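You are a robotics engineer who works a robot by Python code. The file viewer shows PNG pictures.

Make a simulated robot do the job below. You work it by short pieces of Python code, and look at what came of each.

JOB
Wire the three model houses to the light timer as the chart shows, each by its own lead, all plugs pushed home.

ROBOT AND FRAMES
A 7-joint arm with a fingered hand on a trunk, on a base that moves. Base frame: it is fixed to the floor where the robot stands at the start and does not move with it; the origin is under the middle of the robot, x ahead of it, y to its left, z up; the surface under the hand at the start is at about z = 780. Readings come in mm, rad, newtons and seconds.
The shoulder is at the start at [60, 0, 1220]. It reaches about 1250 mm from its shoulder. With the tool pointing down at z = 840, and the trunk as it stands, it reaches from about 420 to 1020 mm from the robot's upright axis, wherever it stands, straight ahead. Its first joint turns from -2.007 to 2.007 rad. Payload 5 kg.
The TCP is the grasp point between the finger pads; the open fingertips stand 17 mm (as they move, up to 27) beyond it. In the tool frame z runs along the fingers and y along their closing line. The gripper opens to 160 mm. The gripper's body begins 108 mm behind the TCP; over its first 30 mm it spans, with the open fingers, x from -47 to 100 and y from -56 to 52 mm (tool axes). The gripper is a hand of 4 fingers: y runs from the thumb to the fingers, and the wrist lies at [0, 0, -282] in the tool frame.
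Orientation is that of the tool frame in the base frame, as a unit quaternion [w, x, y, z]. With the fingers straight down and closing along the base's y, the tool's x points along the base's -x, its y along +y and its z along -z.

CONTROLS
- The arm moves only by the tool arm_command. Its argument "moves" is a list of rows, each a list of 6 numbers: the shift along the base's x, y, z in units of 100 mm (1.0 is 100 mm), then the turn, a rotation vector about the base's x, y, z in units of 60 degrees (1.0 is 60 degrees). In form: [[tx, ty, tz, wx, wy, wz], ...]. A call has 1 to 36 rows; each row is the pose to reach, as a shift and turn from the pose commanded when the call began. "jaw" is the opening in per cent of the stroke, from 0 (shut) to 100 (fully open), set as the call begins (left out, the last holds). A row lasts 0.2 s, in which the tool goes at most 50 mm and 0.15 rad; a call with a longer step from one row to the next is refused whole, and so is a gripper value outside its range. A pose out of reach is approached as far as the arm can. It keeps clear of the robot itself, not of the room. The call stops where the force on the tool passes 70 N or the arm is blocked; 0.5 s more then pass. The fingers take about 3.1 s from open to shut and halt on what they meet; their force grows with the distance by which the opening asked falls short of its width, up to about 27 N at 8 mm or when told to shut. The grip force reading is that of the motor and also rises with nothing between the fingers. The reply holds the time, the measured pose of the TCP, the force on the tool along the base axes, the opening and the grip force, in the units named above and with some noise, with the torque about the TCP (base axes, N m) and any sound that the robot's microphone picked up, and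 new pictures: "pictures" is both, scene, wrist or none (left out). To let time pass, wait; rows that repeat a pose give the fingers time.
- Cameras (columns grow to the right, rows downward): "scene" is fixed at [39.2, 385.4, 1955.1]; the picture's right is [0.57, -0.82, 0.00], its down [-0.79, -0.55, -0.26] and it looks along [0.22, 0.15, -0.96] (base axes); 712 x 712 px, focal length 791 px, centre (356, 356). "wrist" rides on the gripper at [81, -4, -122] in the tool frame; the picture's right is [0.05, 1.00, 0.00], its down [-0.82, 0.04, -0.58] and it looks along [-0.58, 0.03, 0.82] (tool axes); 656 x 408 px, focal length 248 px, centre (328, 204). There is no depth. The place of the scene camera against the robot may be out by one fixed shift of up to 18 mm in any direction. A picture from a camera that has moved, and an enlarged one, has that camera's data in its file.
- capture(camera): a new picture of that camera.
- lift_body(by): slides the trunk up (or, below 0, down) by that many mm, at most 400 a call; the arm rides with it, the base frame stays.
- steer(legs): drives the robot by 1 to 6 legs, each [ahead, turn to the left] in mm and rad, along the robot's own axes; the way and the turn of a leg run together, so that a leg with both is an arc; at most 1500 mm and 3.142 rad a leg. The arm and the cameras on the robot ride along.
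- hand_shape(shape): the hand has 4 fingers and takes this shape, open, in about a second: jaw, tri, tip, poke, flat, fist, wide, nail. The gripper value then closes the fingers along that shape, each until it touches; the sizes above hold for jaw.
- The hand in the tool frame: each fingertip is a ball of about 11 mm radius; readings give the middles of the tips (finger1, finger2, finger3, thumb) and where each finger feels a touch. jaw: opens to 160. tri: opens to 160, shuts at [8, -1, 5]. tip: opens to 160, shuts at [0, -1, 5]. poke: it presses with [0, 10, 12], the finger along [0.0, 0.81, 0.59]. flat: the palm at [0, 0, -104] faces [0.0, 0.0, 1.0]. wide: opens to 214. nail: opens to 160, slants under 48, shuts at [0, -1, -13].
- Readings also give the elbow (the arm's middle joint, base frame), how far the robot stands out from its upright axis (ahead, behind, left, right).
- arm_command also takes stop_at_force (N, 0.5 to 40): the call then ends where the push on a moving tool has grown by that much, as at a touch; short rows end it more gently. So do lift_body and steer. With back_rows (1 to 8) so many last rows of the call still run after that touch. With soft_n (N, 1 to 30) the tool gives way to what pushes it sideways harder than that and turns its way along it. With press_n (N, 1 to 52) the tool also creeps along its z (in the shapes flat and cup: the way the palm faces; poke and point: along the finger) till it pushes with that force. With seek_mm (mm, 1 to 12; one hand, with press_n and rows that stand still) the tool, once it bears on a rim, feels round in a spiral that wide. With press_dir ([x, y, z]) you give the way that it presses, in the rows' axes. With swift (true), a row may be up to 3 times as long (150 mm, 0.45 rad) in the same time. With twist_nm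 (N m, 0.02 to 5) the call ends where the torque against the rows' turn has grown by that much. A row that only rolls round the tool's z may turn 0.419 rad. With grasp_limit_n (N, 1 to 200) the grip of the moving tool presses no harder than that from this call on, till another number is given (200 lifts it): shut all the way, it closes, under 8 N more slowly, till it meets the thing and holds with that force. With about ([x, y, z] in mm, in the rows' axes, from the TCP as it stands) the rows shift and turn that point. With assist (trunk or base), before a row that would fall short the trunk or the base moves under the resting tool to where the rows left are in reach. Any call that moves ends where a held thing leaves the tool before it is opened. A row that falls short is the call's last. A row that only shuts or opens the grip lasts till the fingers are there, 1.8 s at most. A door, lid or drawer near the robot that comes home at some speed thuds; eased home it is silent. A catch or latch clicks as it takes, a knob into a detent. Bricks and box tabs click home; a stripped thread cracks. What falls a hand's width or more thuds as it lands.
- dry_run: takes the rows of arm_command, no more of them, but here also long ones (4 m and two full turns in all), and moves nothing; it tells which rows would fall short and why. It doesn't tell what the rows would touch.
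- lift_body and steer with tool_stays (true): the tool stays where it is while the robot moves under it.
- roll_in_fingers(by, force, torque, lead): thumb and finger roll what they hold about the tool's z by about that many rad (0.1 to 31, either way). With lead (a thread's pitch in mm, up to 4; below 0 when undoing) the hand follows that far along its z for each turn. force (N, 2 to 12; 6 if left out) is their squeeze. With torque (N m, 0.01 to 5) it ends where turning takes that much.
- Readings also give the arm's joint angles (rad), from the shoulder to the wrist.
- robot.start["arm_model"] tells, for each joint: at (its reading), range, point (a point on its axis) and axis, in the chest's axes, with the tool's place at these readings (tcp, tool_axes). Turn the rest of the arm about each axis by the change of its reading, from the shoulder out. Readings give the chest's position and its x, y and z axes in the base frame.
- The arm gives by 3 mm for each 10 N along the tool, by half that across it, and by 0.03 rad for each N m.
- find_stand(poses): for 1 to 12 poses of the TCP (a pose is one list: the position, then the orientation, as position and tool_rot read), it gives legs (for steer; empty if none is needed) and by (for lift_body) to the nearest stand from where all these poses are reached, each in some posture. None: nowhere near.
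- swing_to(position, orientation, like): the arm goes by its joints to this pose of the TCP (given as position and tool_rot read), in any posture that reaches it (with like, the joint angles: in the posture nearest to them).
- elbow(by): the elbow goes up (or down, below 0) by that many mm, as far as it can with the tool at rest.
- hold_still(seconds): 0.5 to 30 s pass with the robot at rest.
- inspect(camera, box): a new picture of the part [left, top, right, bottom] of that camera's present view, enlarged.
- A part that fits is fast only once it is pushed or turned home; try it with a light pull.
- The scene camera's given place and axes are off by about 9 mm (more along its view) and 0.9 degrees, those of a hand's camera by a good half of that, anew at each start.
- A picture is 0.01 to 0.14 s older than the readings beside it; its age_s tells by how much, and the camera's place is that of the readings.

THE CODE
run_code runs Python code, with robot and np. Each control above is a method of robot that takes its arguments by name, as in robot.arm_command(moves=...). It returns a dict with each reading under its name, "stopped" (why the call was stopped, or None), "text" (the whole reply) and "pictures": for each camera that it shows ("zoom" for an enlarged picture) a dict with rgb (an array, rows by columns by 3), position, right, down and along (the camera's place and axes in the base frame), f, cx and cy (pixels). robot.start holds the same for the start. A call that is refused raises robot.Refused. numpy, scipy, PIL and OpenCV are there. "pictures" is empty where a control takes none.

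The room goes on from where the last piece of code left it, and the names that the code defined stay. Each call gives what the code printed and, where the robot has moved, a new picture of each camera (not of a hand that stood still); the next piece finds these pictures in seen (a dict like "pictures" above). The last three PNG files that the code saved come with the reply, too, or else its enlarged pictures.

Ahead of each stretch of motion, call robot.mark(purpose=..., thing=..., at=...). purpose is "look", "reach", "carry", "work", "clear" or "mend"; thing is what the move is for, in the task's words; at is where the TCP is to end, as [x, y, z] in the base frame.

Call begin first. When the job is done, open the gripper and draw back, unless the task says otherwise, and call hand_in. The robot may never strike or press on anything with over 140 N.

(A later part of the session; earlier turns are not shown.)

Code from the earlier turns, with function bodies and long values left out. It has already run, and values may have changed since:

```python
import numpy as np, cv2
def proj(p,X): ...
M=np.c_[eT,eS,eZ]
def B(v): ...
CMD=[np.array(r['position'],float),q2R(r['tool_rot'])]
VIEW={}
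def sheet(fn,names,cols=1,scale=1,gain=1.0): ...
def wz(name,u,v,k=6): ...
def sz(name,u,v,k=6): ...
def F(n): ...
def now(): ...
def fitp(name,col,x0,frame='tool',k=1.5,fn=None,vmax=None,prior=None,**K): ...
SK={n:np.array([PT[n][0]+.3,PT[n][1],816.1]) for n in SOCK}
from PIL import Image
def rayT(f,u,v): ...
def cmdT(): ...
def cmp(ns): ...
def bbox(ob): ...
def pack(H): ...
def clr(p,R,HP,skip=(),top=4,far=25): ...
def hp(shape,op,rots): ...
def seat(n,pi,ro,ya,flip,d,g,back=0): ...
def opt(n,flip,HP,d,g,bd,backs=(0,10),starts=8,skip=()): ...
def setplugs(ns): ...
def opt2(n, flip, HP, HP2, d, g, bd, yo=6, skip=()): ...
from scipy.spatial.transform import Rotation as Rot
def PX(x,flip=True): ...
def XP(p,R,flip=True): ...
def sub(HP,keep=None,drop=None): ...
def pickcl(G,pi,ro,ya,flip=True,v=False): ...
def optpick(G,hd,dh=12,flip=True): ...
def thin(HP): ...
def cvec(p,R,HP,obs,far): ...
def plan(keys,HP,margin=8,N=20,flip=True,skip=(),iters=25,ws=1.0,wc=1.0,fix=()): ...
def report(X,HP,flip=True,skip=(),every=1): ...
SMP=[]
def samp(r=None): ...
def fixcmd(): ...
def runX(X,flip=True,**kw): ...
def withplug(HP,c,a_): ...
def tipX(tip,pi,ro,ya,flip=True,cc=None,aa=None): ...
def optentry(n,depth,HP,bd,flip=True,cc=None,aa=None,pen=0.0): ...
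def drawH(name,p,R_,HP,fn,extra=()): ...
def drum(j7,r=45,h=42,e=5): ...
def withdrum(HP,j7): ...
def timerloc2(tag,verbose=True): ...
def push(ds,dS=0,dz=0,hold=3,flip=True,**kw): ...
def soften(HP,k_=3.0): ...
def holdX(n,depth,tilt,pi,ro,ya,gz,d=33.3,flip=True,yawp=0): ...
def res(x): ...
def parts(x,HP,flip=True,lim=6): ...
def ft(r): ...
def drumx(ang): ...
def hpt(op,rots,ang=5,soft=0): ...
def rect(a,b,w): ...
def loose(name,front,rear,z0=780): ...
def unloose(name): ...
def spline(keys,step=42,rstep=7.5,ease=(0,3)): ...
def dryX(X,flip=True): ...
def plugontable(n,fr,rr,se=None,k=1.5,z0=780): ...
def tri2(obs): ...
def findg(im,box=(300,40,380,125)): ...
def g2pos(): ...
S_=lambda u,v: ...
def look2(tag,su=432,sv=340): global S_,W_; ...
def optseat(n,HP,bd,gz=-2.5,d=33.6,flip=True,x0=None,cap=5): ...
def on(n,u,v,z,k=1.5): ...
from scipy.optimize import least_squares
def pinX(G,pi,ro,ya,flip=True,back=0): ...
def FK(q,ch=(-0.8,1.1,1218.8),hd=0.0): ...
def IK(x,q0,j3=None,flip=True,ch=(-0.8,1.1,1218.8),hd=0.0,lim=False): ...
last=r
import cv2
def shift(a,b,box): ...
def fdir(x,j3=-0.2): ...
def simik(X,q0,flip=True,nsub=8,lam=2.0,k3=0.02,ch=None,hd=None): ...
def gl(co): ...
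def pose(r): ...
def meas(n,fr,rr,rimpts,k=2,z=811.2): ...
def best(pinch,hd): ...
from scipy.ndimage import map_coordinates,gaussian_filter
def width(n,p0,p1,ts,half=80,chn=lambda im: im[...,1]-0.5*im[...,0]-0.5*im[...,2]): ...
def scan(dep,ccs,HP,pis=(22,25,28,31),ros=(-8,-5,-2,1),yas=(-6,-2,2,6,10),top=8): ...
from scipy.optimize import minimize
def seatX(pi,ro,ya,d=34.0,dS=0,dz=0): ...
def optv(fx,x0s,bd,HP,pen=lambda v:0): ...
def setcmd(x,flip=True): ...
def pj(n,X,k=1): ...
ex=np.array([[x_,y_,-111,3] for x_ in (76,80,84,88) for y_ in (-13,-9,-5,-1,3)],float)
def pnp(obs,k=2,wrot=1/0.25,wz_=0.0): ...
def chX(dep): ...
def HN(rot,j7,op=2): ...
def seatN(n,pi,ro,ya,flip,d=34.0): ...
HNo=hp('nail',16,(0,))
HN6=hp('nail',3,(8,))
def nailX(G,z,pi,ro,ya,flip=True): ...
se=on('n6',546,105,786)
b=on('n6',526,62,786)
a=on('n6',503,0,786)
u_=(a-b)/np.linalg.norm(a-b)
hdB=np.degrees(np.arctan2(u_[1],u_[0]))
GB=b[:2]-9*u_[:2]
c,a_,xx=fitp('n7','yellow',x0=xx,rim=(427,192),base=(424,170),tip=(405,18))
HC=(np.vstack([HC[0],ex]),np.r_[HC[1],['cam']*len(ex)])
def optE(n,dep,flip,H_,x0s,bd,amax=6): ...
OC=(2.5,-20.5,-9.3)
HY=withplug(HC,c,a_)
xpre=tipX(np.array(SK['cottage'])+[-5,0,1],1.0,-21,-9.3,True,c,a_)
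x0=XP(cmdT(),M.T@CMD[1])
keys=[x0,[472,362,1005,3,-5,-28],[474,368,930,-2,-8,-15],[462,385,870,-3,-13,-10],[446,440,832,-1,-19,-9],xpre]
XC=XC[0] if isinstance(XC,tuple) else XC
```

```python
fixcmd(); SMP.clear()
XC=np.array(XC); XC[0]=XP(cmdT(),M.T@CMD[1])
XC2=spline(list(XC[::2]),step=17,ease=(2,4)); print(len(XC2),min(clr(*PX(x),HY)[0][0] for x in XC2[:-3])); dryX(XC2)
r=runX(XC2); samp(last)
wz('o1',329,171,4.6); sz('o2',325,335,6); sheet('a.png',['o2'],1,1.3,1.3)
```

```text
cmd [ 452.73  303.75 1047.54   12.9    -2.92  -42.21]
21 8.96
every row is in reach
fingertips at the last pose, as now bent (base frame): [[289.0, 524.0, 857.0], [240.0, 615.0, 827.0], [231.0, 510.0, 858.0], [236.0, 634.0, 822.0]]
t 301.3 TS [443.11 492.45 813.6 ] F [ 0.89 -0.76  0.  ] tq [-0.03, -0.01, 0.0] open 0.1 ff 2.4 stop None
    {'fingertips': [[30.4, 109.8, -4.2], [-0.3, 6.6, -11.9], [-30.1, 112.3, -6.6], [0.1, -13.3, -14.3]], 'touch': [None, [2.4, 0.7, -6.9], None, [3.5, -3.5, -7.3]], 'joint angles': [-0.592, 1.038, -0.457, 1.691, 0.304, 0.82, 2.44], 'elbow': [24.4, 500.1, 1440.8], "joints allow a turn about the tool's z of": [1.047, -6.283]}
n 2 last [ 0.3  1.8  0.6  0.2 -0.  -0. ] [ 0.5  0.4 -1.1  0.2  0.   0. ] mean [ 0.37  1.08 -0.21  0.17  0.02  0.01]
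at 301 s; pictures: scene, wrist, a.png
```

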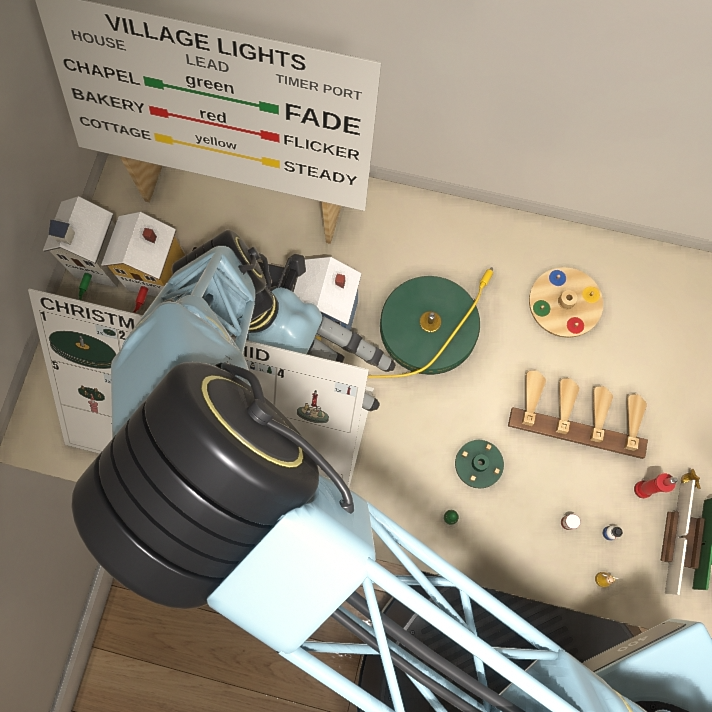

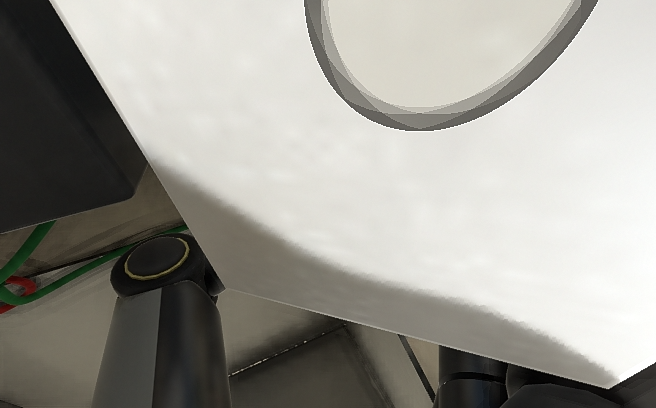

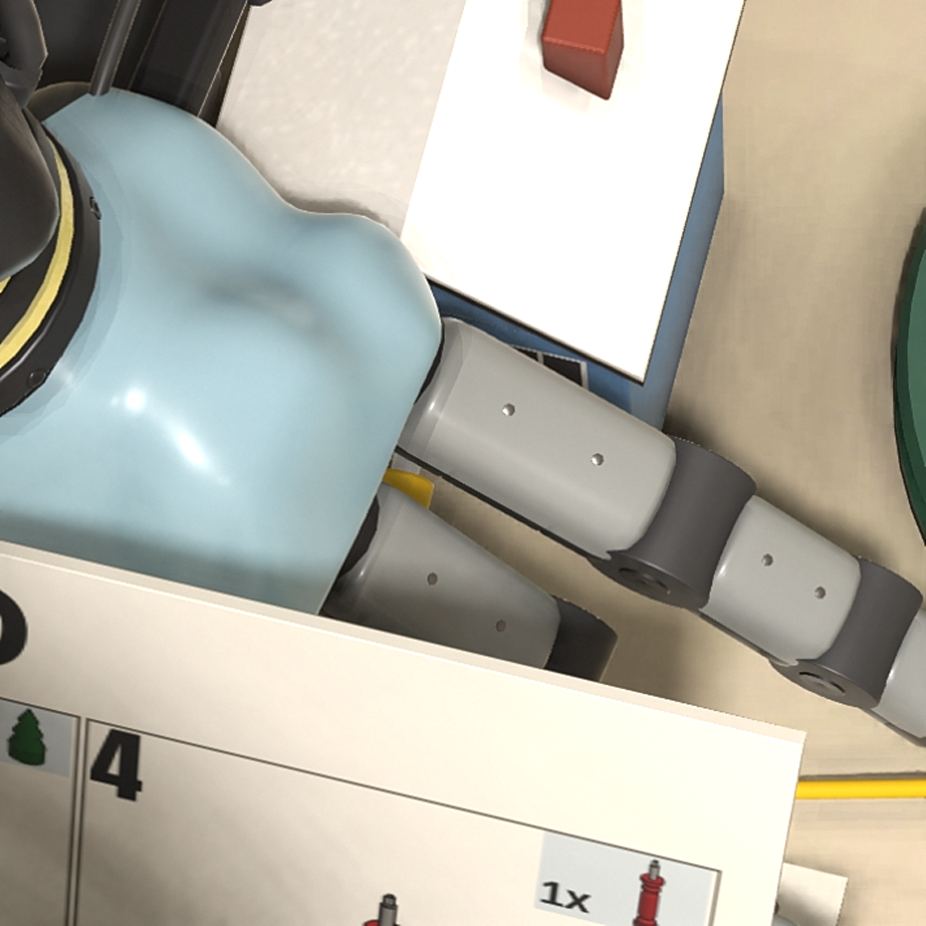

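```python
wz('o3',140,200,5); wz('o4',235,280,6); wz('o5',590,370,6); sz('o6',321,337,6)
sheet('a.png',['o3','o4','o5'],1,1.5,1.6)
pn,Rn=now(); print(XP(pn,Rn).round(2))
for n,X in (('o4',(491.7,537.7,885)),('o4',(491.7,537.7,880)),('o5',(491.7,494.9,920.5)),('o3',(496,559.3,849.2))): print(n,X,pj(n,X,1.5))
im=np.clip(VIEW['o6']['rgb']*1.3,0,255).astype(np.uint8); K_=8
fr=pn+Rn@c; ax=Rn@a_; e1=np.cross(ax,[0,0,1]); e1/=np.linalg.norm(e1); e2=np.cross(e1,ax)
u0,v0=[int(t) for t in proj(F('o6'),B(fr))]; print(u0,v0,fr.round(2),(fr+9.1*ax-SK['cottage']).round(2))
crop=cv2.resize(im[v0-60:v0+60,u0-60:u0+60],None,fx=K_,fy=K_,interpolation=cv2.INTER_CUBIC)
def drawc(cen,r_,col):
    for t in np.linspace(0,2*np.pi,60):
        u,v=proj(F('o6'),B(cen+r_*(np.cos(t)*e1+np.sin(t)*e2))); cv2.circle(crop,(int((u-u0+60+0.5)*K_),int((v-v0+60+0.5)*K_)),1,col,-1)
drawc(fr,5.9,(0,0,255)); drawc(fr,2.65,(255,0,0)); drawc(fr-8*ax,6,(0,0,255)); drawc(np.array(SK['cottage']),4,(0,255,0))
Image.fromarray(crop).save('b.png')
```

```text
[442.93 493.88 815.32   0.98 -20.84  -9.31]
o4 (491.7, 537.7, 885) [447. 311.]
o4 (491.7, 537.7, 880) [434. 145.]
o5 (491.7, 494.9, 920.5) [563. 368.]
o3 (496, 559.3, 849.2) [467. 293.]
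335 358 [481.41 496.88 817.86] [-4.77  1.78  1.67]
at 301 s; pictures: a.png, b.png
```

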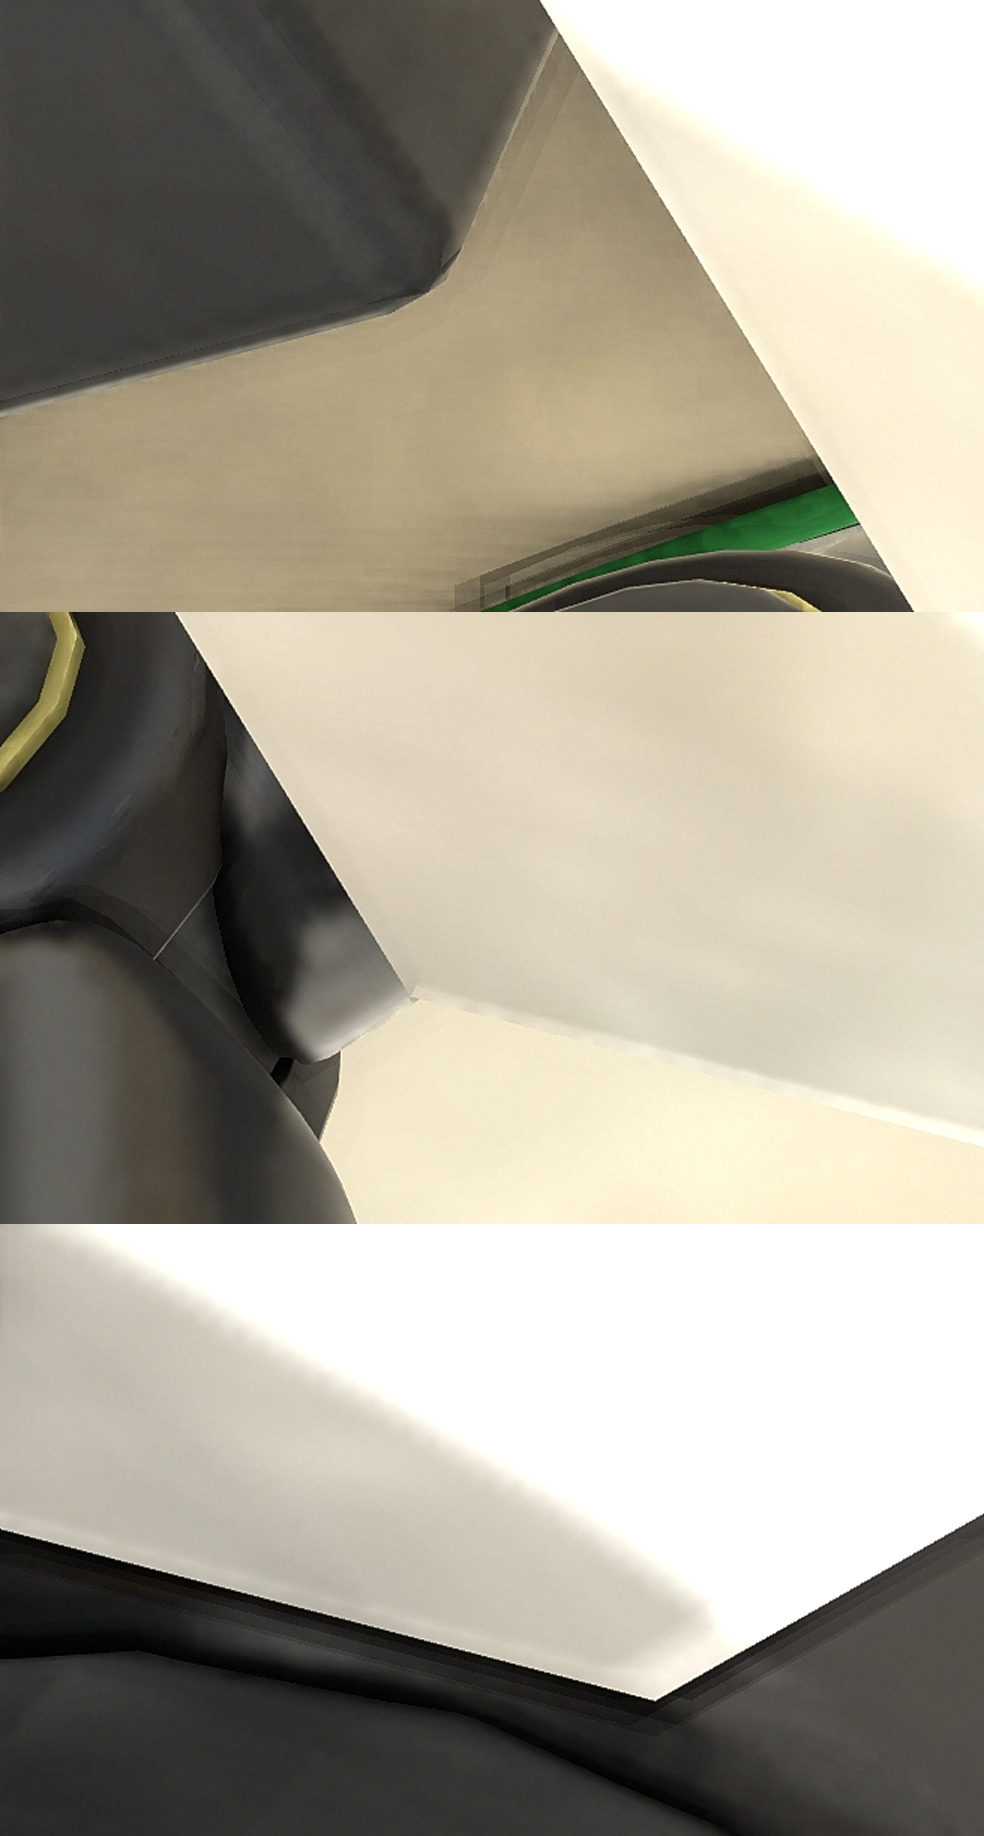

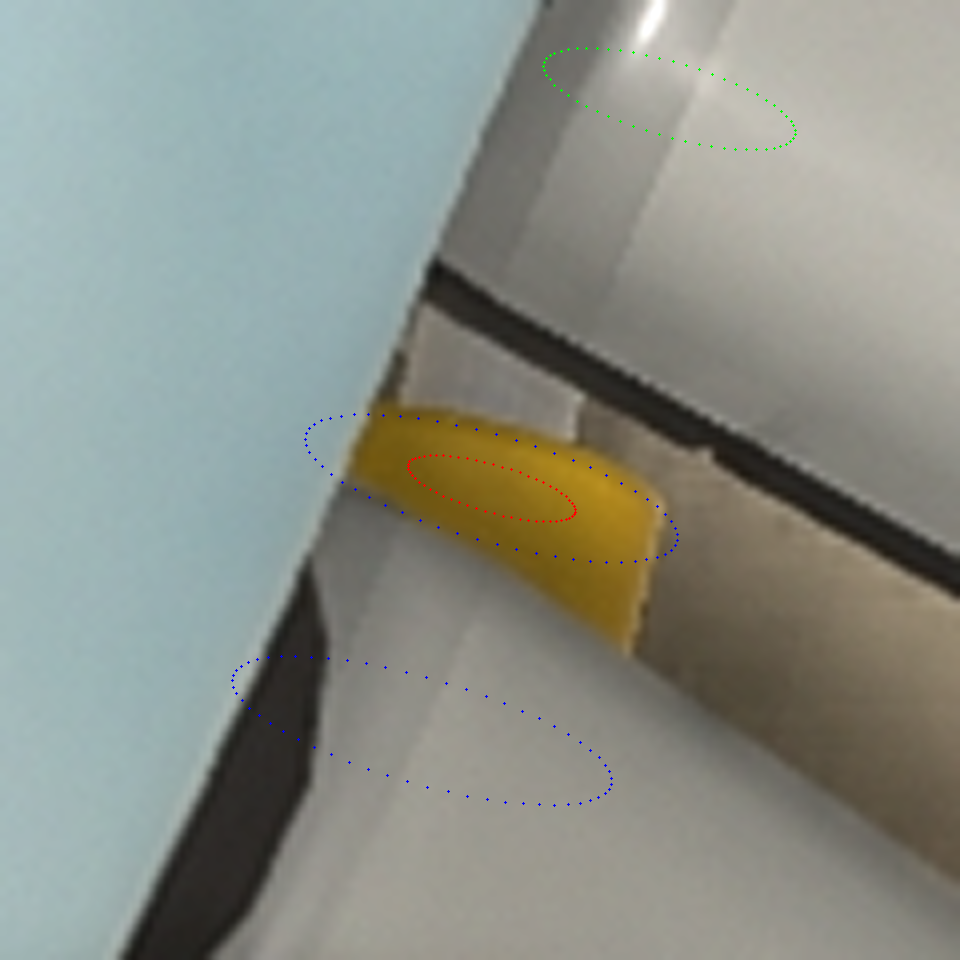

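```python
wz('o7',60,215,4); sheet('a.png',['o7'],1,1.5,2.0)
pn,Rn=now()
def resid(v,use):
    dR=Rot.from_rotvec(np.radians(v[3:6])).as_matrix(); out=[]
    def ray(n,u,v_,k=1.5):
        o,d=rayT(F(n),u/k,v_/k); return pn+v[:3]+dR@(o-pn),dR@d
    def line(n,uv,P0,dirn,r_):
        o,d=ray(n,*uv); nn=np.cross(d,dirn); nn/=np.linalg.norm(nn); return abs((o-np.array(P0))@nn)-r_
    if 't' in use:
        for uv in ((5,413),(200,362),(385,314)): out.append(line('o3',uv,(498.2,600,847.1),(0,1,0),3)/0.2)
        for uv in ((465,250),(510,140),(555,40)): out.append(line('o3',uv,(498.2,561.5,800),(0,0,1),3)/0.2)
    if 'r' in use:
        for n,uv,X in (('o4',(412,997-612),(491.7,537.7,885)),('o5',(655,1700-1224),(491.7,494.95,920.5))):
            o,d=ray(n,*uv); e=np.array(X)-o; e-=d*(e@d); out+=list(e/0.7)
    return np.r_[out,v[:3]/1.0,v[3:6]/0.2]
for use in ('t','r','tr'):
    s_=least_squares(resid,np.zeros(6),args=(use,)); dR=Rot.from_rotvec(np.radians(s_.x[3:])).as_matrix()
    print(use,s_.x.round(2),s_.fun[:-6].round(1),'tip-socket',(pn+s_.x[:3]+dR@Rn@(c+9.1*a_)-SK['cottage']).round(2))
print('cmd tip',(cmdT()+M.T@CMD[1]@(c+9.1*a_)-SK['cottage']).round(2))
```

```text
t [-0.26 -0.54 -0.13 -0.02  0.02 -0.01] [-0.  -0.   0.1  0.5 -0.3 -0.4] tip-socket [-5.03  1.24  1.52]
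r [ 0.04 -0.47 -1.03 -0.01  0.03 -0.03] [ 0.2 -0.6 -0.5 -0.2  0.2 -0.2] tip-socket [-4.72  1.29  0.61]
tr [-0.5  -0.33 -0.86  0.05  0.06  0.05] [-0.2 -0.2 -0.1  0.6 -0.1 -0.2  0.7 -0.7 -1.   0.1 -0.2 -0.4] tip-socket [-5.26  1.5   0.75]
cmd tip [-5.05  0.    1.  ]
at 301 s; pictures: a.png
```

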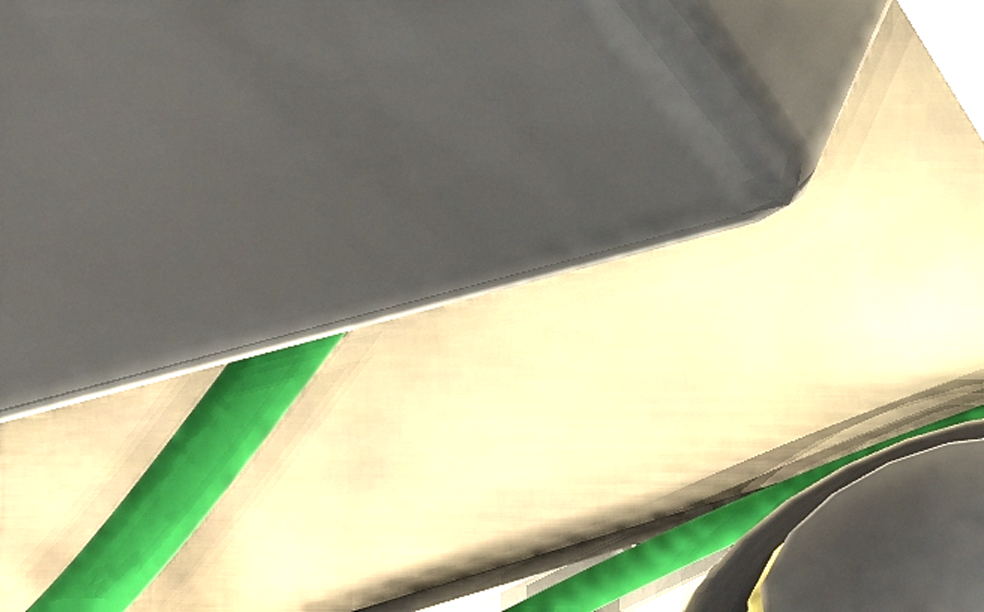

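```python
def scenefit(n,fr0,ax0,show_=True):
    f_=F(n); im=VIEW[n]['rgb'].astype(float)
    Y=gaussian_filter((im[...,0]+im[...,1])/2-im[...,2],0.5)/gaussian_filter(im.mean(2)+30,0.5)
    def P(X): return np.array(proj(f_,B(X)))
    e1=np.cross(ax0,[0,0,1]); e1/=np.linalg.norm(e1); e2=np.cross(e1,ax0)
    c0=P(fr0); dT=P(fr0+ax0)-c0; dE=P(fr0+e1)-c0; sT=np.linalg.norm(dT); sE=np.linalg.norm(dE)
    pts=[]
    for w in np.arange(-3.5,5.4,0.4):
        ss=np.arange(-1.0,3.5,0.02); pp=c0+w*dE+ss[:,None]*dT; pr=map_coordinates(Y,[pp[:,1],pp[:,0]],order=1)
        hi=pr[:25].mean() ; lo=pr[-25:].mean()
        if hi-lo<0.3: continue
        i=np.argmax(pr<(hi+lo)/2); pts.append((w,ss[i]))
    side=[]
    for t in np.arange(-3.2,-0.6,0.4):
        ss=np.arange(3.5,7.5,0.02); pp=c0+t*dT+ss[:,None]*dE; pr=map_coordinates(Y,[pp[:,1],pp[:,0]],order=1)
        hi=pr[:25].mean(); lo=pr[-25:].mean()
        if hi-lo>0.25: side.append((round(t,1),round(ss[np.argmax(pr<(hi+lo)/2)],2)))
    return np.array(pts),side,sT,sE
fr=pn+Rn@c; ax=Rn@a_
pts,side,sT,sE=scenefit('o6',fr,ax); print(pts.round(2).tolist(),side,sT,sE)
w0=np.mean([s_[1] for s_ in side])-5.97; print('lateral',w0)
def arc(p,w):
    t0,k,sl=p; ww=w-w0
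    a1=np.where(np.abs(ww)<5.35,k*np.sqrt(np.maximum(5.35**2-ww**2,0)),-9); a2=-0.65+k*np.sqrt(np.maximum(5.97**2-ww**2,0))
    return t0+np.maximum(a1,a2)+sl*ww
m=np.abs(pts[:,0]-w0)<5.0
s_=least_squares(lambda p:arc(p,pts[m,0])-pts[m,1],[0,0.28,0]); print(s_.x.round(3),s_.fun.round(2),np.sqrt(np.diag(np.linalg.inv(s_.jac.T@s_.jac)))*s_.fun.std())
o,d=rayT(F('o6'),335,358); print('LOS',d.round(3),'axis',ax.round(3),'k expected',(d@ax)/np.sqrt(1-(d@ax)**2))
```

```text
[[-3.5, 2.02], [-3.1, 1.94], [-2.7, 1.98], [-2.3, 2.04], [-1.9, 2.04], [-1.5, 2.04], [-1.1, 2.06], [-0.7, 2.06], [-0.3, 2.06], [0.1, 2.08], [0.5, 2.06], [0.9, 2.06], [1.3, 2.0], [1.7, 1.98], [2.1, 1.98], [2.5, 1.96], [2.9, 1.88], [3.3, 1.78], [3.7, 1.64], [4.1, 1.48], [4.5, 1.28], [4.9, 1.04], [5.3, 1.06]] [(np.float64(-3.2), np.float64(5.6)), (np.float64(-2.8), np.float64(5.3)), (np.float64(-2.4), np.float64(5.26)), (np.float64(-2.0), np.float64(5.26)), (np.float64(-1.6), np.float64(5.22)), (np.float64(-1.2), np.float64(5.22)), (np.float64(-0.8), np.float64(5.2))] 3.9336638808144966 4.063111072322212
lateral -0.6757142857142862
[1.07 0.19 0.  ] [-0.1   0.03  0.02 -0.01  0.02  0.03  0.02  0.03  0.02 -0.    0.   -0.02
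  0.02  0.01 -0.03 -0.06 -0.05 -0.02  0.03  0.06] [0.07 0.01 0.  ]
LOS [ 0.27  0.13 -0.96] axis [ 1.   -0.01 -0.01] k expected 0.2853132968141815
at 301 s; pictures: none, as the robot has not moved
```

```python
gq=c-35*a_
ya_,pi_=np.radians(-9.6),np.radians(-7.0)
a_=np.array([np.cos(ya_)*np.cos(pi_),np.sin(ya_)*np.cos(pi_),np.sin(pi_)]); gq=gq+[0.2,0.1,-0.3]; c=gq+35*a_
xact=XP(pn+np.array([-0.3,-0.4,-0.85]),Rn); xact[3:]=[1.0,-20.95,-9.3]
p_,R_=PX(xact); print('tip-socket',(p_+R_@(c+9.1*a_)-SK['cottage']).round(2),'axis',(R_@a_).round(3),'front',(p_+R_@c-(fr+[1.07,0.676,0])).round(2))
HC=withdrum(hp('nail',2,(8,12)),2.44); HC=(np.vstack([HC[0],ex]),np.r_[HC[1],['cam']*len(ex)])
for dep in (-3,0,2): optE('cottage',dep,True,HC,[(1,-21,-9),(0,-12,-8)],[(-10,10),(-30,5),(-16,3)],amax=7)
def seatC(pi,ro,ya,dep=9.1,d=33.5,n='cottage',flip=True):
    R_=PX(np.array([0,0,0,pi,ro,ya],float),flip)[1]
    return np.r_[np.array(SK[n])+[dep-9.1-d,0,0]-R_@(gq+[-3,0,0]),pi,ro,ya]
for v in ((1,-21,-9.3),(2.5,-21,-9.3),(3.5,-21,-10.5),(2.5,-18,-9.3)):
    x=seatC(*v,d=35.5); print(x.round(1),parts(x,HC,True,8))
```

```text
tip-socket [-5.02  3.69  4.69] axis [1.   0.04 0.07] front [-1.29  0.75  2.29]
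-3 [444.4 489.8 811.3   1.7 -29.7 -10.6] ang 3.5 [(6.73, 'f1', 'cotroof'), (6.73, 'f3', 'rib1'), (6.86, 'wrist', 'placard'), (6.88, 'palm', 'cotroof')]
0 [447.2 494.1 810.7   2.2 -28.5 -15.9] ang 4.7 [(4.83, 'f3', 'rib1'), (4.87, 'f1', 'cotroof'), (5.47, 'palm', 'cotroof'), (7.63, 'cam', 'cotroof')]
2 [449.9 487.1 810.    2.5 -26.6  -7.4] ang 6.9 [(3.62, 'f1', 'cotroof'), (3.62, 'palm', 'cotroof'), (3.67, 'wrist', 'placard')]
[459.1 491.3 812.9   1.  -21.   -9.3] [(-0.13, 'f1', 'cotroof'), (2.54, 'palm', 'cotroof')]
[459.2 491.2 812.9   2.5 -21.   -9.3] [(1.24, 'f1', 'cotroof'), (3.77, 'palm', 'cotroof')]
[459.2 491.2 812.9   3.5 -21.  -10.5] [(2.68, 'f1', 'cotroof'), (4.25, 'palm', 'cotroof')]
[459.2 491.4 812.7   2.5 -18.   -9.3] [(2.61, 'palm', 'cotroof'), (4.53, 'f1', 'cotroof')]
at 301 s; pictures: none, as the robot has not moved
```

```python
ya_,pi_=np.radians(-8.0),np.radians(-7.5)
a_=np.array([np.cos(ya_)*np.cos(pi_),np.sin(ya_)*np.cos(pi_),np.sin(pi_)]); c=gq+35.2*a_
print('tip-socket',(p_+R_@(c+9.1*a_)-SK['cottage']).round(2),'front',(p_+R_@c-(fr+[1.07,0.676,0])).round(2))
setcmd(xact); SMP.clear()
def cotX(dep,off=(0,0)):
    v=[np.interp(dep,[-5,0,4,9],t) for t in ([1,1.5,2.4,3.2],[-21,-24,-23,-21],[-9.3,-10,-10.3,-10.5])]
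    xa=tipX(np.array(SK['cottage'])+[dep,off[0],off[1]],*v,True,c,a_)
    R_=PX(xa)[1]; xb=np.r_[np.array(SK['cottage'])+[dep-9.1-35.2,off[0],0]-R_@gq,v]
    w=np.clip((dep-1.5)/6,0,1); return xa*(1-w)+xb*w
for dep in (-3,0,1,3,6,9,11.5): x=cotX(dep); print(dep,x.round(1),parts(x,HC,True,6))
robot.mark(purpose='work',thing='push the yellow plug home in the COTTAGE socket',at=[float(v) for v in B(cotX(11)[:3])])
x1=cotX(-3)
r=runX([xact+(x1-xact)*0.5,x1,cotX(-1.5),cotX(0),cotX(1.0),cotX(1.0),cotX(1.0)],stop_at_force=3); 
def scenelook(tag):
    sz(tag,321,337,6); pn,Rn=now(); fr=pn+Rn@c; ax=Rn@a_
    frS=np.array(SK['cottage'])+[-9.1,0,0]
    im=np.clip(VIEW[tag]['rgb']*1.3,0,255).astype(np.uint8); K_=8
    u0,v0=[int(t) for t in proj(F(tag),B(frS))]
    crop=cv2.resize(im[v0-60:v0+60,u0-60:u0+60],None,fx=K_,fy=K_,interpolation=cv2.INTER_CUBIC)
    for cen,r_,col in ((frS,5.9,(0,0,255)),(frS,2.65,(255,0,0)),(np.array(SK['cottage']),4,(0,255,0))):
        for t in np.linspace(0,2*np.pi,60):
            u,v=proj(F(tag),B(cen+r_*np.array([0,np.cos(t),np.sin(t)]))); cv2.circle(crop,(int((u-u0+60+0.5)*K_),int((v-v0+60+0.5)*K_)),1,col,-1)
    Image.fromarray(crop).save('b.png'); print('hand says tip-socket',(fr+9.1*ax-SK['cottage']).round(2))
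scenelook('p1')
```

```text
tip-socket [-4.85  2.69  5.5 ] front [-1.12 -0.04  2.94]
-3 [444.4 490.8 809.1   1.2 -22.2  -9.6] [(1.93, 'palm', 'cotroof'), (5.83, 'wrist', 'placard'), (5.88, 'cam', 'cotroof')]
0 [447.4 490.8 809.2   1.5 -24.  -10. ] [(1.21, 'palm', 'cotroof'), (5.29, 'f1', 'cotroof')]
1 [448.4 490.9 809.    1.7 -23.8 -10.1] [(0.93, 'palm', 'cotroof'), (4.81, 'f1', 'cotroof')]
3 [450.4 491.1 809.7   2.2 -23.2 -10.2] [(1.76, 'palm', 'cotroof'), (4.17, 'f1', 'cotroof')]
6 [453.4 491.5 811.7   2.7 -22.2 -10.4] [(3.68, 'palm', 'cotroof'), (3.91, 'f1', 'cotroof')]
9 [456.4 491.7 812.8   3.2 -21.  -10.5] [(3.93, 'f1', 'cotroof'), (4.05, 'palm', 'cotroof')]
11.5 [458.9 491.7 812.8   3.2 -21.  -10.5] [(2.18, 'f1', 'cotroof'), (4.05, 'palm', 'cotroof')]
t 303.0 TS [448.43 489.26 809.6 ] F [-0.52 -0.23  0.  ] tq [0.01, 0.02, -0.01] open 0.1 ff 2.6 stop None
    {'mean force': [-0.93, -0.58, -0.03], 'fingertips': [[30.4, 109.8, -4.2], [-0.3, 6.6, -11.9], [-30.1, 112.3, -6.6], [0.1, -13.3, -14.3]], 'touch': [None, [3.5, -0.3, -5.5], None, [5.0, -3.9, -6.1]], 'joint angles': [-0.606, 1.075, -0.48, 1.648, 0.284, 0.873, 2.471], 'elbow': [17.2, 508.3, 1423.2], "joints allow a turn about the tool's z of": [1.047, -6.283]}
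hand says tip-socket [0.98 0.09 0.76]
at 303 s; pictures: scene, wrist, b.png
```

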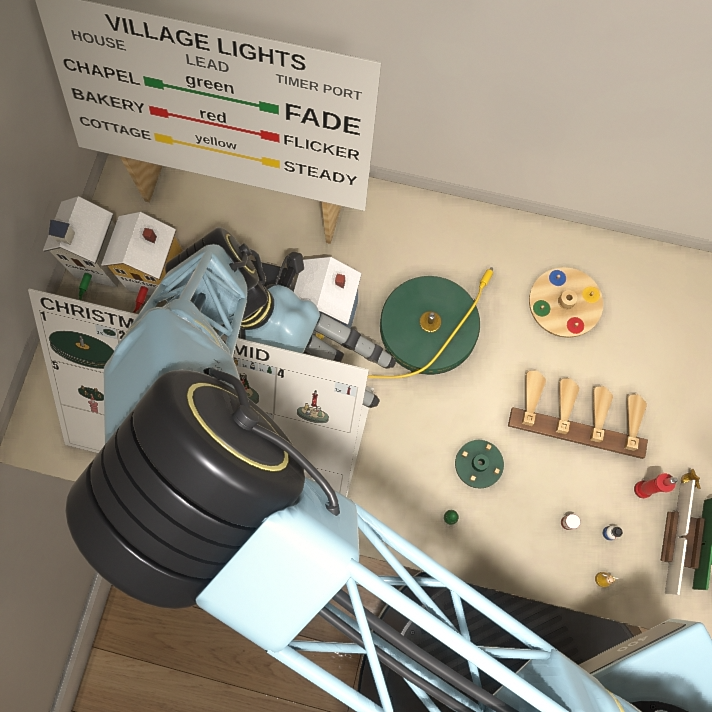

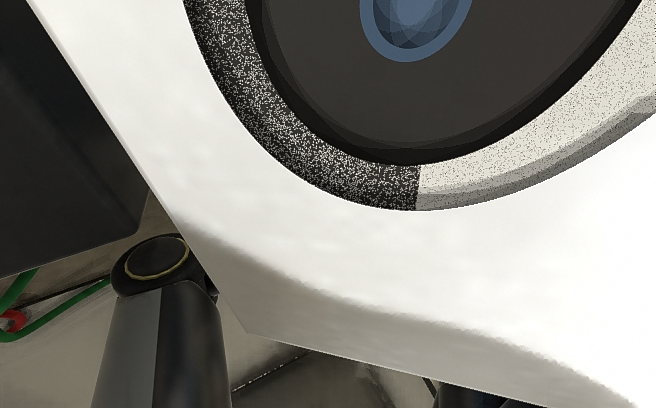

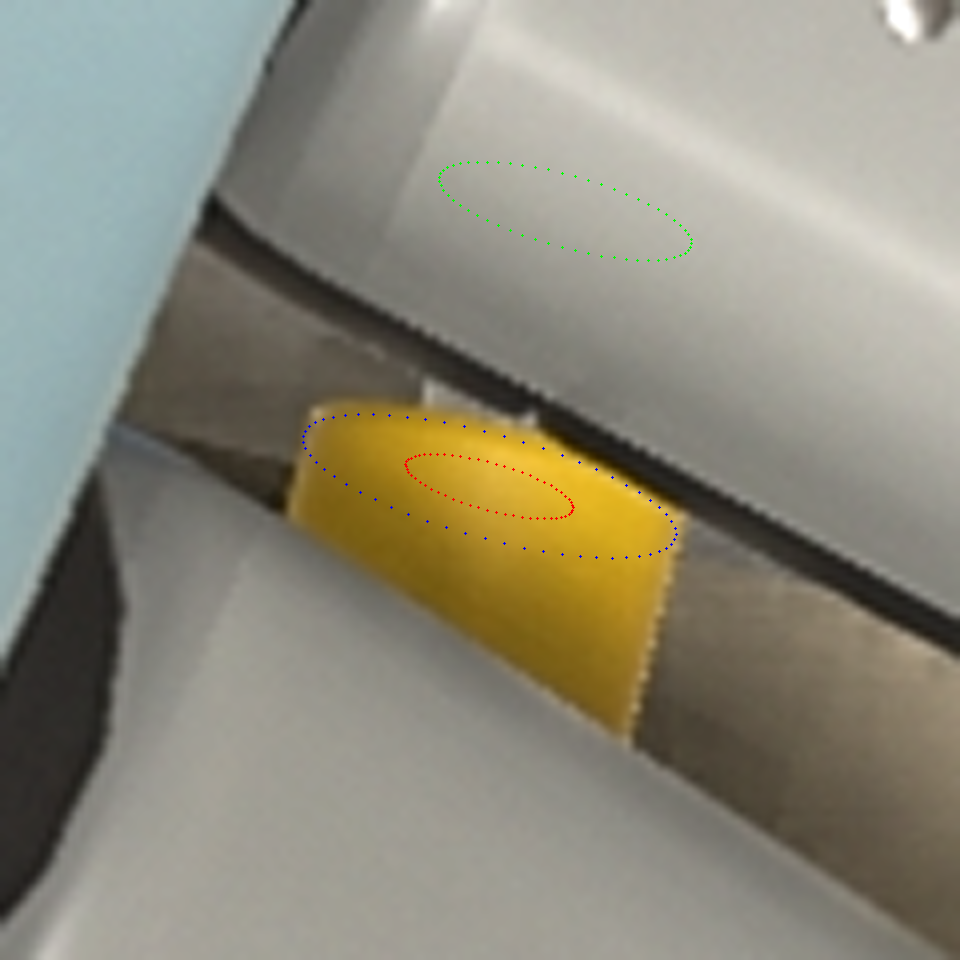

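```python
r=runX([cotX(2.2),cotX(3.3),cotX(4),cotX(4),cotX(4)],stop_at_force=5); ft(r) if 'mean force' in r else None
scenelook('p2')
```

```text
t 304.5 TS [450.92 489.07 808.4 ] F [-3.8   0.69 -1.  ] tq [-0.03, -0.01, 0.03] open 0.1 ff 4.7 stop None
    {'mean force': [-4.01, -1.03, -0.59], 'fingertips': [[30.2, 101.9, 1.4], [0.3, 7.9, -11.9], [-29.5, 111.4, -3.8], [0.1, -13.3, -14.3]], 'touch': [None, [3.2, 1.0, -4.9], None, [5.2, -4.0, -4.8]], 'joint angles': [-0.602, 1.072, -0.48, 1.653, 0.288, 0.862, 2.466], 'elbow': [17.0, 508.6, 1425.6], "joints allow a turn about the tool's z of": [1.047, -6.283]}
F [-4.11  0.46 -0.59] tq [-0.03 -0.01  0.03] heard None ff 4.7 touch [None, [3.2, 1.0, -4.9], None, [5.2, -4.0, -4.8]]
hand says tip-socket [ 4.25 -2.15  2.23]
at 305 s; pictures: scene, wrist, b.png
```

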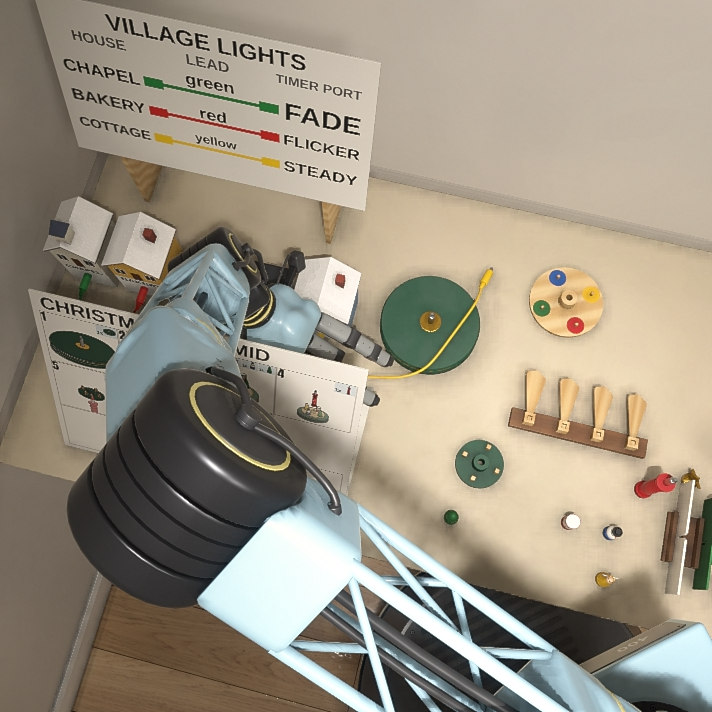

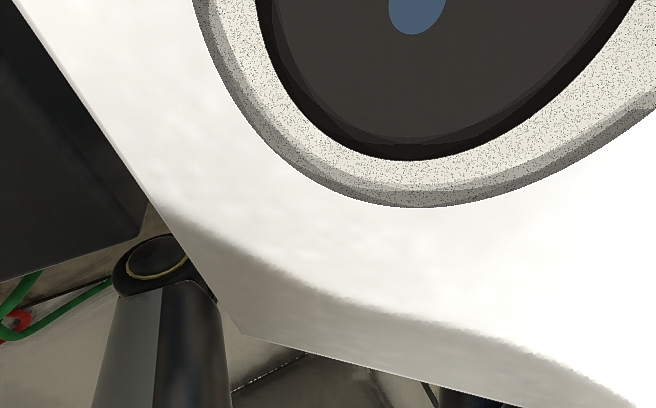

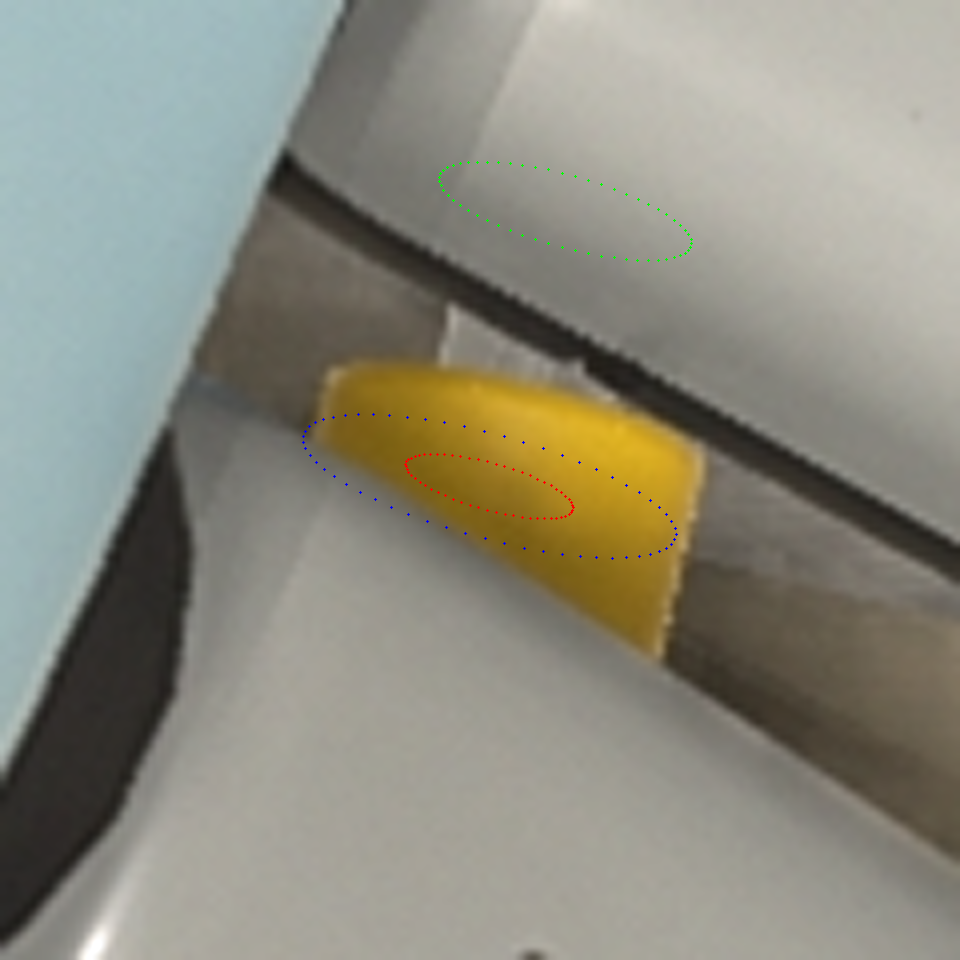

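```python
def scenefit2(n):
    frS=np.array(SK['cottage'])+[-9.1,0,0]; f_=F(n); im=VIEW[n]['rgb'].astype(float)
    Y=gaussian_filter((im[...,0]+im[...,1])/2-im[...,2],0.5)/gaussian_filter(im.mean(2)+30,0.5)
    P=lambda X:np.array(proj(f_,B(X))); c0=P(frS); dT=P(frS+[1,0,0])-c0; dE=P(frS+[0,-1,0])-c0
    thr=0.5*np.percentile(Y[int(c0[1])-15:int(c0[1])+5,int(c0[0])-10:int(c0[0])+15],85)+0.03
    pts=[]
    for w in np.arange(-5.4,5.5,0.3):
        ss=np.arange(9,-2,-0.02); pp=c0+w*dE+ss[:,None]*dT; pr=map_coordinates(Y,[pp[:,1],pp[:,0]],order=1)
        if (pr>thr).any(): pts.append((w,ss[np.argmax(pr>thr)]))
    pts=np.array(pts); t1=np.median(pts[:,1]); side=[]
    for t in np.arange(t1-7,t1-1.6,0.5):
        ss=np.arange(9,0,-0.02); pp=c0+t*dT+ss[:,None]*dE; pr=map_coordinates(Y,[pp[:,1],pp[:,0]],order=1); side.append((round(t,1),round(ss[np.argmax(pr>thr)],2)))
    side=np.array(side); w0=np.median(side[-4:,1])-5.95
    def arc(p,w):
        t0,k,sl=p; ww=w-w0
        a1=np.where(np.abs(ww)<5.35,k*np.sqrt(np.maximum(5.35**2-ww**2,0)),-9); a2=-0.65+k*np.sqrt(np.maximum(5.97**2-ww**2,0))
        return t0+np.maximum(a1,a2)+sl*ww
    m=np.abs(pts[:,0]-w0)<4.9
    s_=least_squares(lambda p:arc(p,pts[m,0])-pts[m,1],[0,0.28,0],loss='soft_l1',f_scale=0.05)
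    print(n,'w0 %.2f'%w0,'E %.2f k %.3f sl %.3f'%tuple(s_.x),'elev %.1f'%(15.9-np.degrees(np.arctan(s_.x[1]))),'res',s_.fun.std().round(3),'side slope',np.polyfit(side[-8:,0],side[-8:,1],1).round(3))
scenefit2('p1'); scenefit2('p2')
```

```text
p1 w0 0.05 E 0.88 k 0.215 sl -0.027 elev 3.8 res 0.084 side slope [-0.02  5.97]
p2 w0 0.20 E 2.57 k 0.172 sl 0.018 elev 6.2 res 0.028 side slope [-0.02  6.17]
at 305 s; pictures: none, as the robot has not moved
```

```python
r=runX([cotX(5.3),cotX(6.6),cotX(7.6),cotX(8),cotX(8),cotX(8)],stop_at_force=8); ft(r) if 'mean force' in r else None
scenelook('p3'); scenefit2('p3')
```

```text
t 305.9 TS [452.65 491.09 811.3 ] F [-6.78 -0.11 -0.8 ] tq [-0.03, 0.01, 0.04] open 0.1 ff 5.5 stop None
    {'mean force': [-6.1, -2.54, -0.86], 'fingertips': [[29.6, 99.0, 2.4], [0.3, 7.9, -11.9], [-29.8, 99.4, 1.9], [0.1, -13.3, -14.3]], 'touch': [None, [2.3, -0.5, -4.8], None, [4.7, -3.4, -4.1]], 'joint angles': [-0.604, 1.056, -0.48, 1.672, 0.295, 0.826, 2.463], 'elbow': [18.2, 505.0, 1433.0], "joints allow a turn about the tool's z of": [1.047, -6.283]}
F [-6.6  -0.21 -0.86] tq [-0.03  0.01  0.04] heard None ff 5.5 touch [None, [2.3, -0.5, -4.8], None, [4.7, -3.4, -4.1]]
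hand says tip-socket [5.63 1.11 5.13]
p3 w0 -0.35 E 4.39 k 0.174 sl -0.008 elev 6.0 res 0.055 side slope [0.02 5.55]
at 306 s; pictures: scene, wrist, b.png
```

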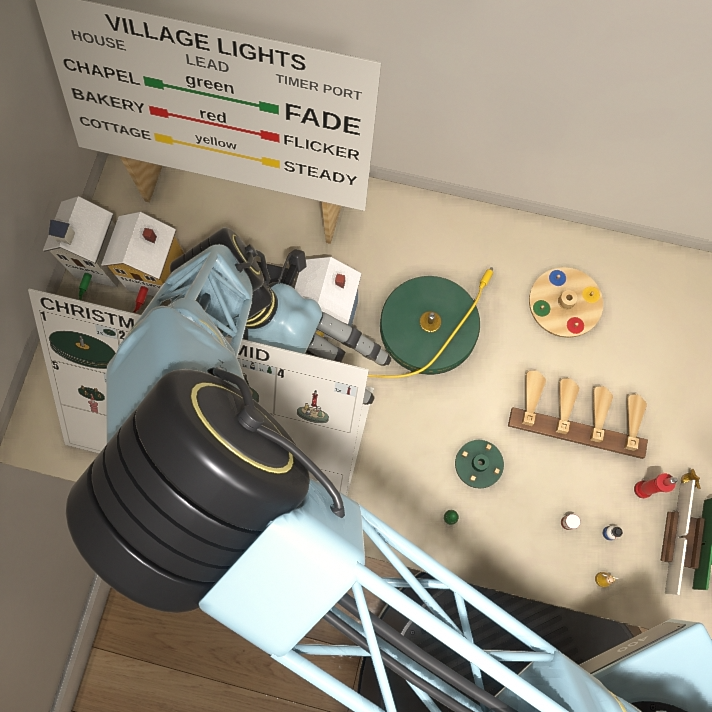

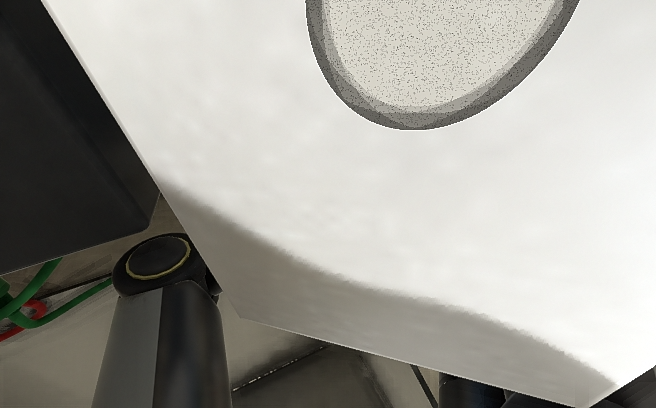

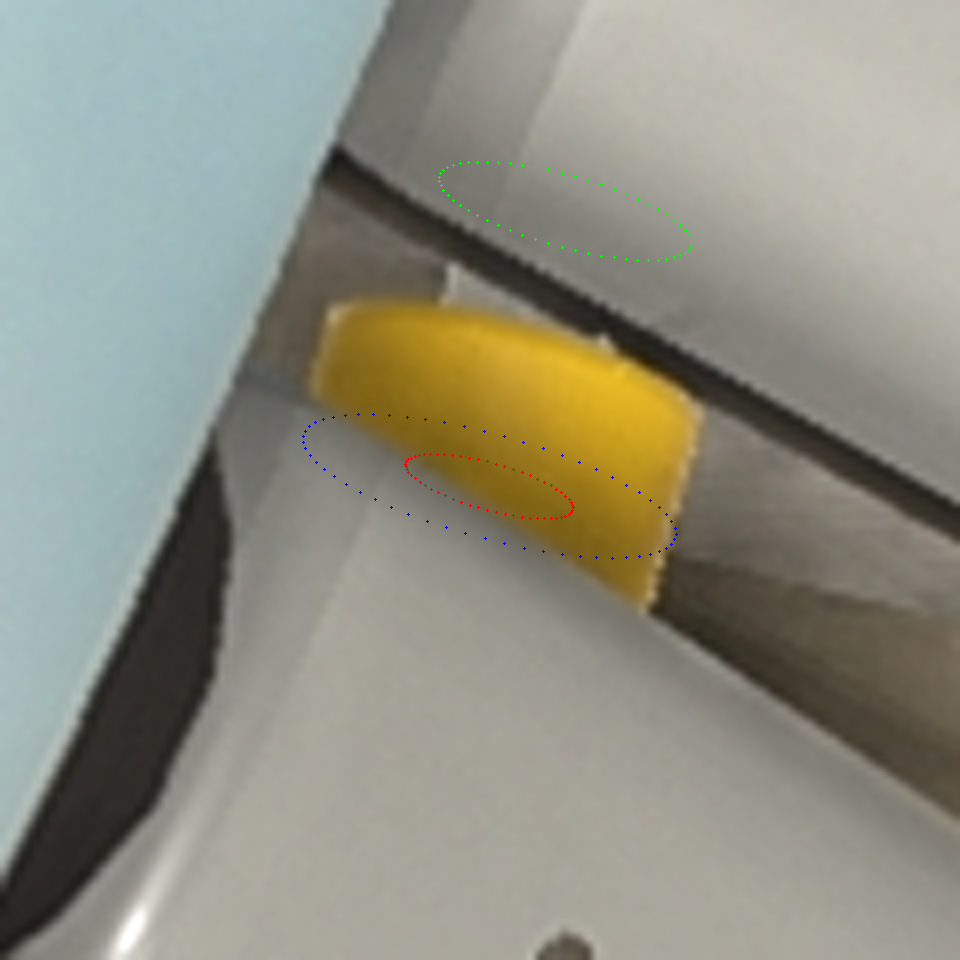

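```python
dv=np.array([0,0,1.0,0,0,0])
r=runX([cotX(9.5)+dv*0.6]+[cotX(d_)+dv for d_ in (11,12.3,13.3,13.3,13.3)],stop_at_force=10); ft(r) if 'mean force' in r else None
scenelook('p4'); scenefit2('p4')
```

```text
t 307.3 TS [457.63 492.09 812.3 ] F [-9.98  1.32 -0.7 ] tq [-0.01, -0.09, 0.05] open 0.1 ff 4.8 stop None
    {'mean force': [-9.26, -2.38, -0.63], 'fingertips': [[29.6, 99.0, 2.4], [0.3, 7.9, -11.9], [-29.8, 99.4, 1.9], [0.2, -14.2, -13.0]], 'touch': [[40.0, 30.7, -103.4], [-0.4, 0.4, -3.4], None, [5.6, -5.7, -4.5]], 'joint angles': [-0.599, 1.054, -0.48, 1.674, 0.298, 0.813, 2.457], 'elbow': [20.8, 505.7, 1433.9], "joints allow a turn about the tool's z of": [1.047, -6.283]}
F [-9.5   1.06 -0.63] tq [-0.01 -0.09  0.05] heard None ff 4.8 touch [[40.0, 30.7, -103.4], [-0.4, 0.4, -3.4], None, [5.6, -5.7, -4.5]]
hand says tip-socket [9.37 1.75 5.37]
p4 w0 3.05 E 16.75 k -1.739 sl 0.840 elev 76.0 res 0.823 side slope [0. 9.]
at 307 s; pictures: scene, wrist, b.png
```

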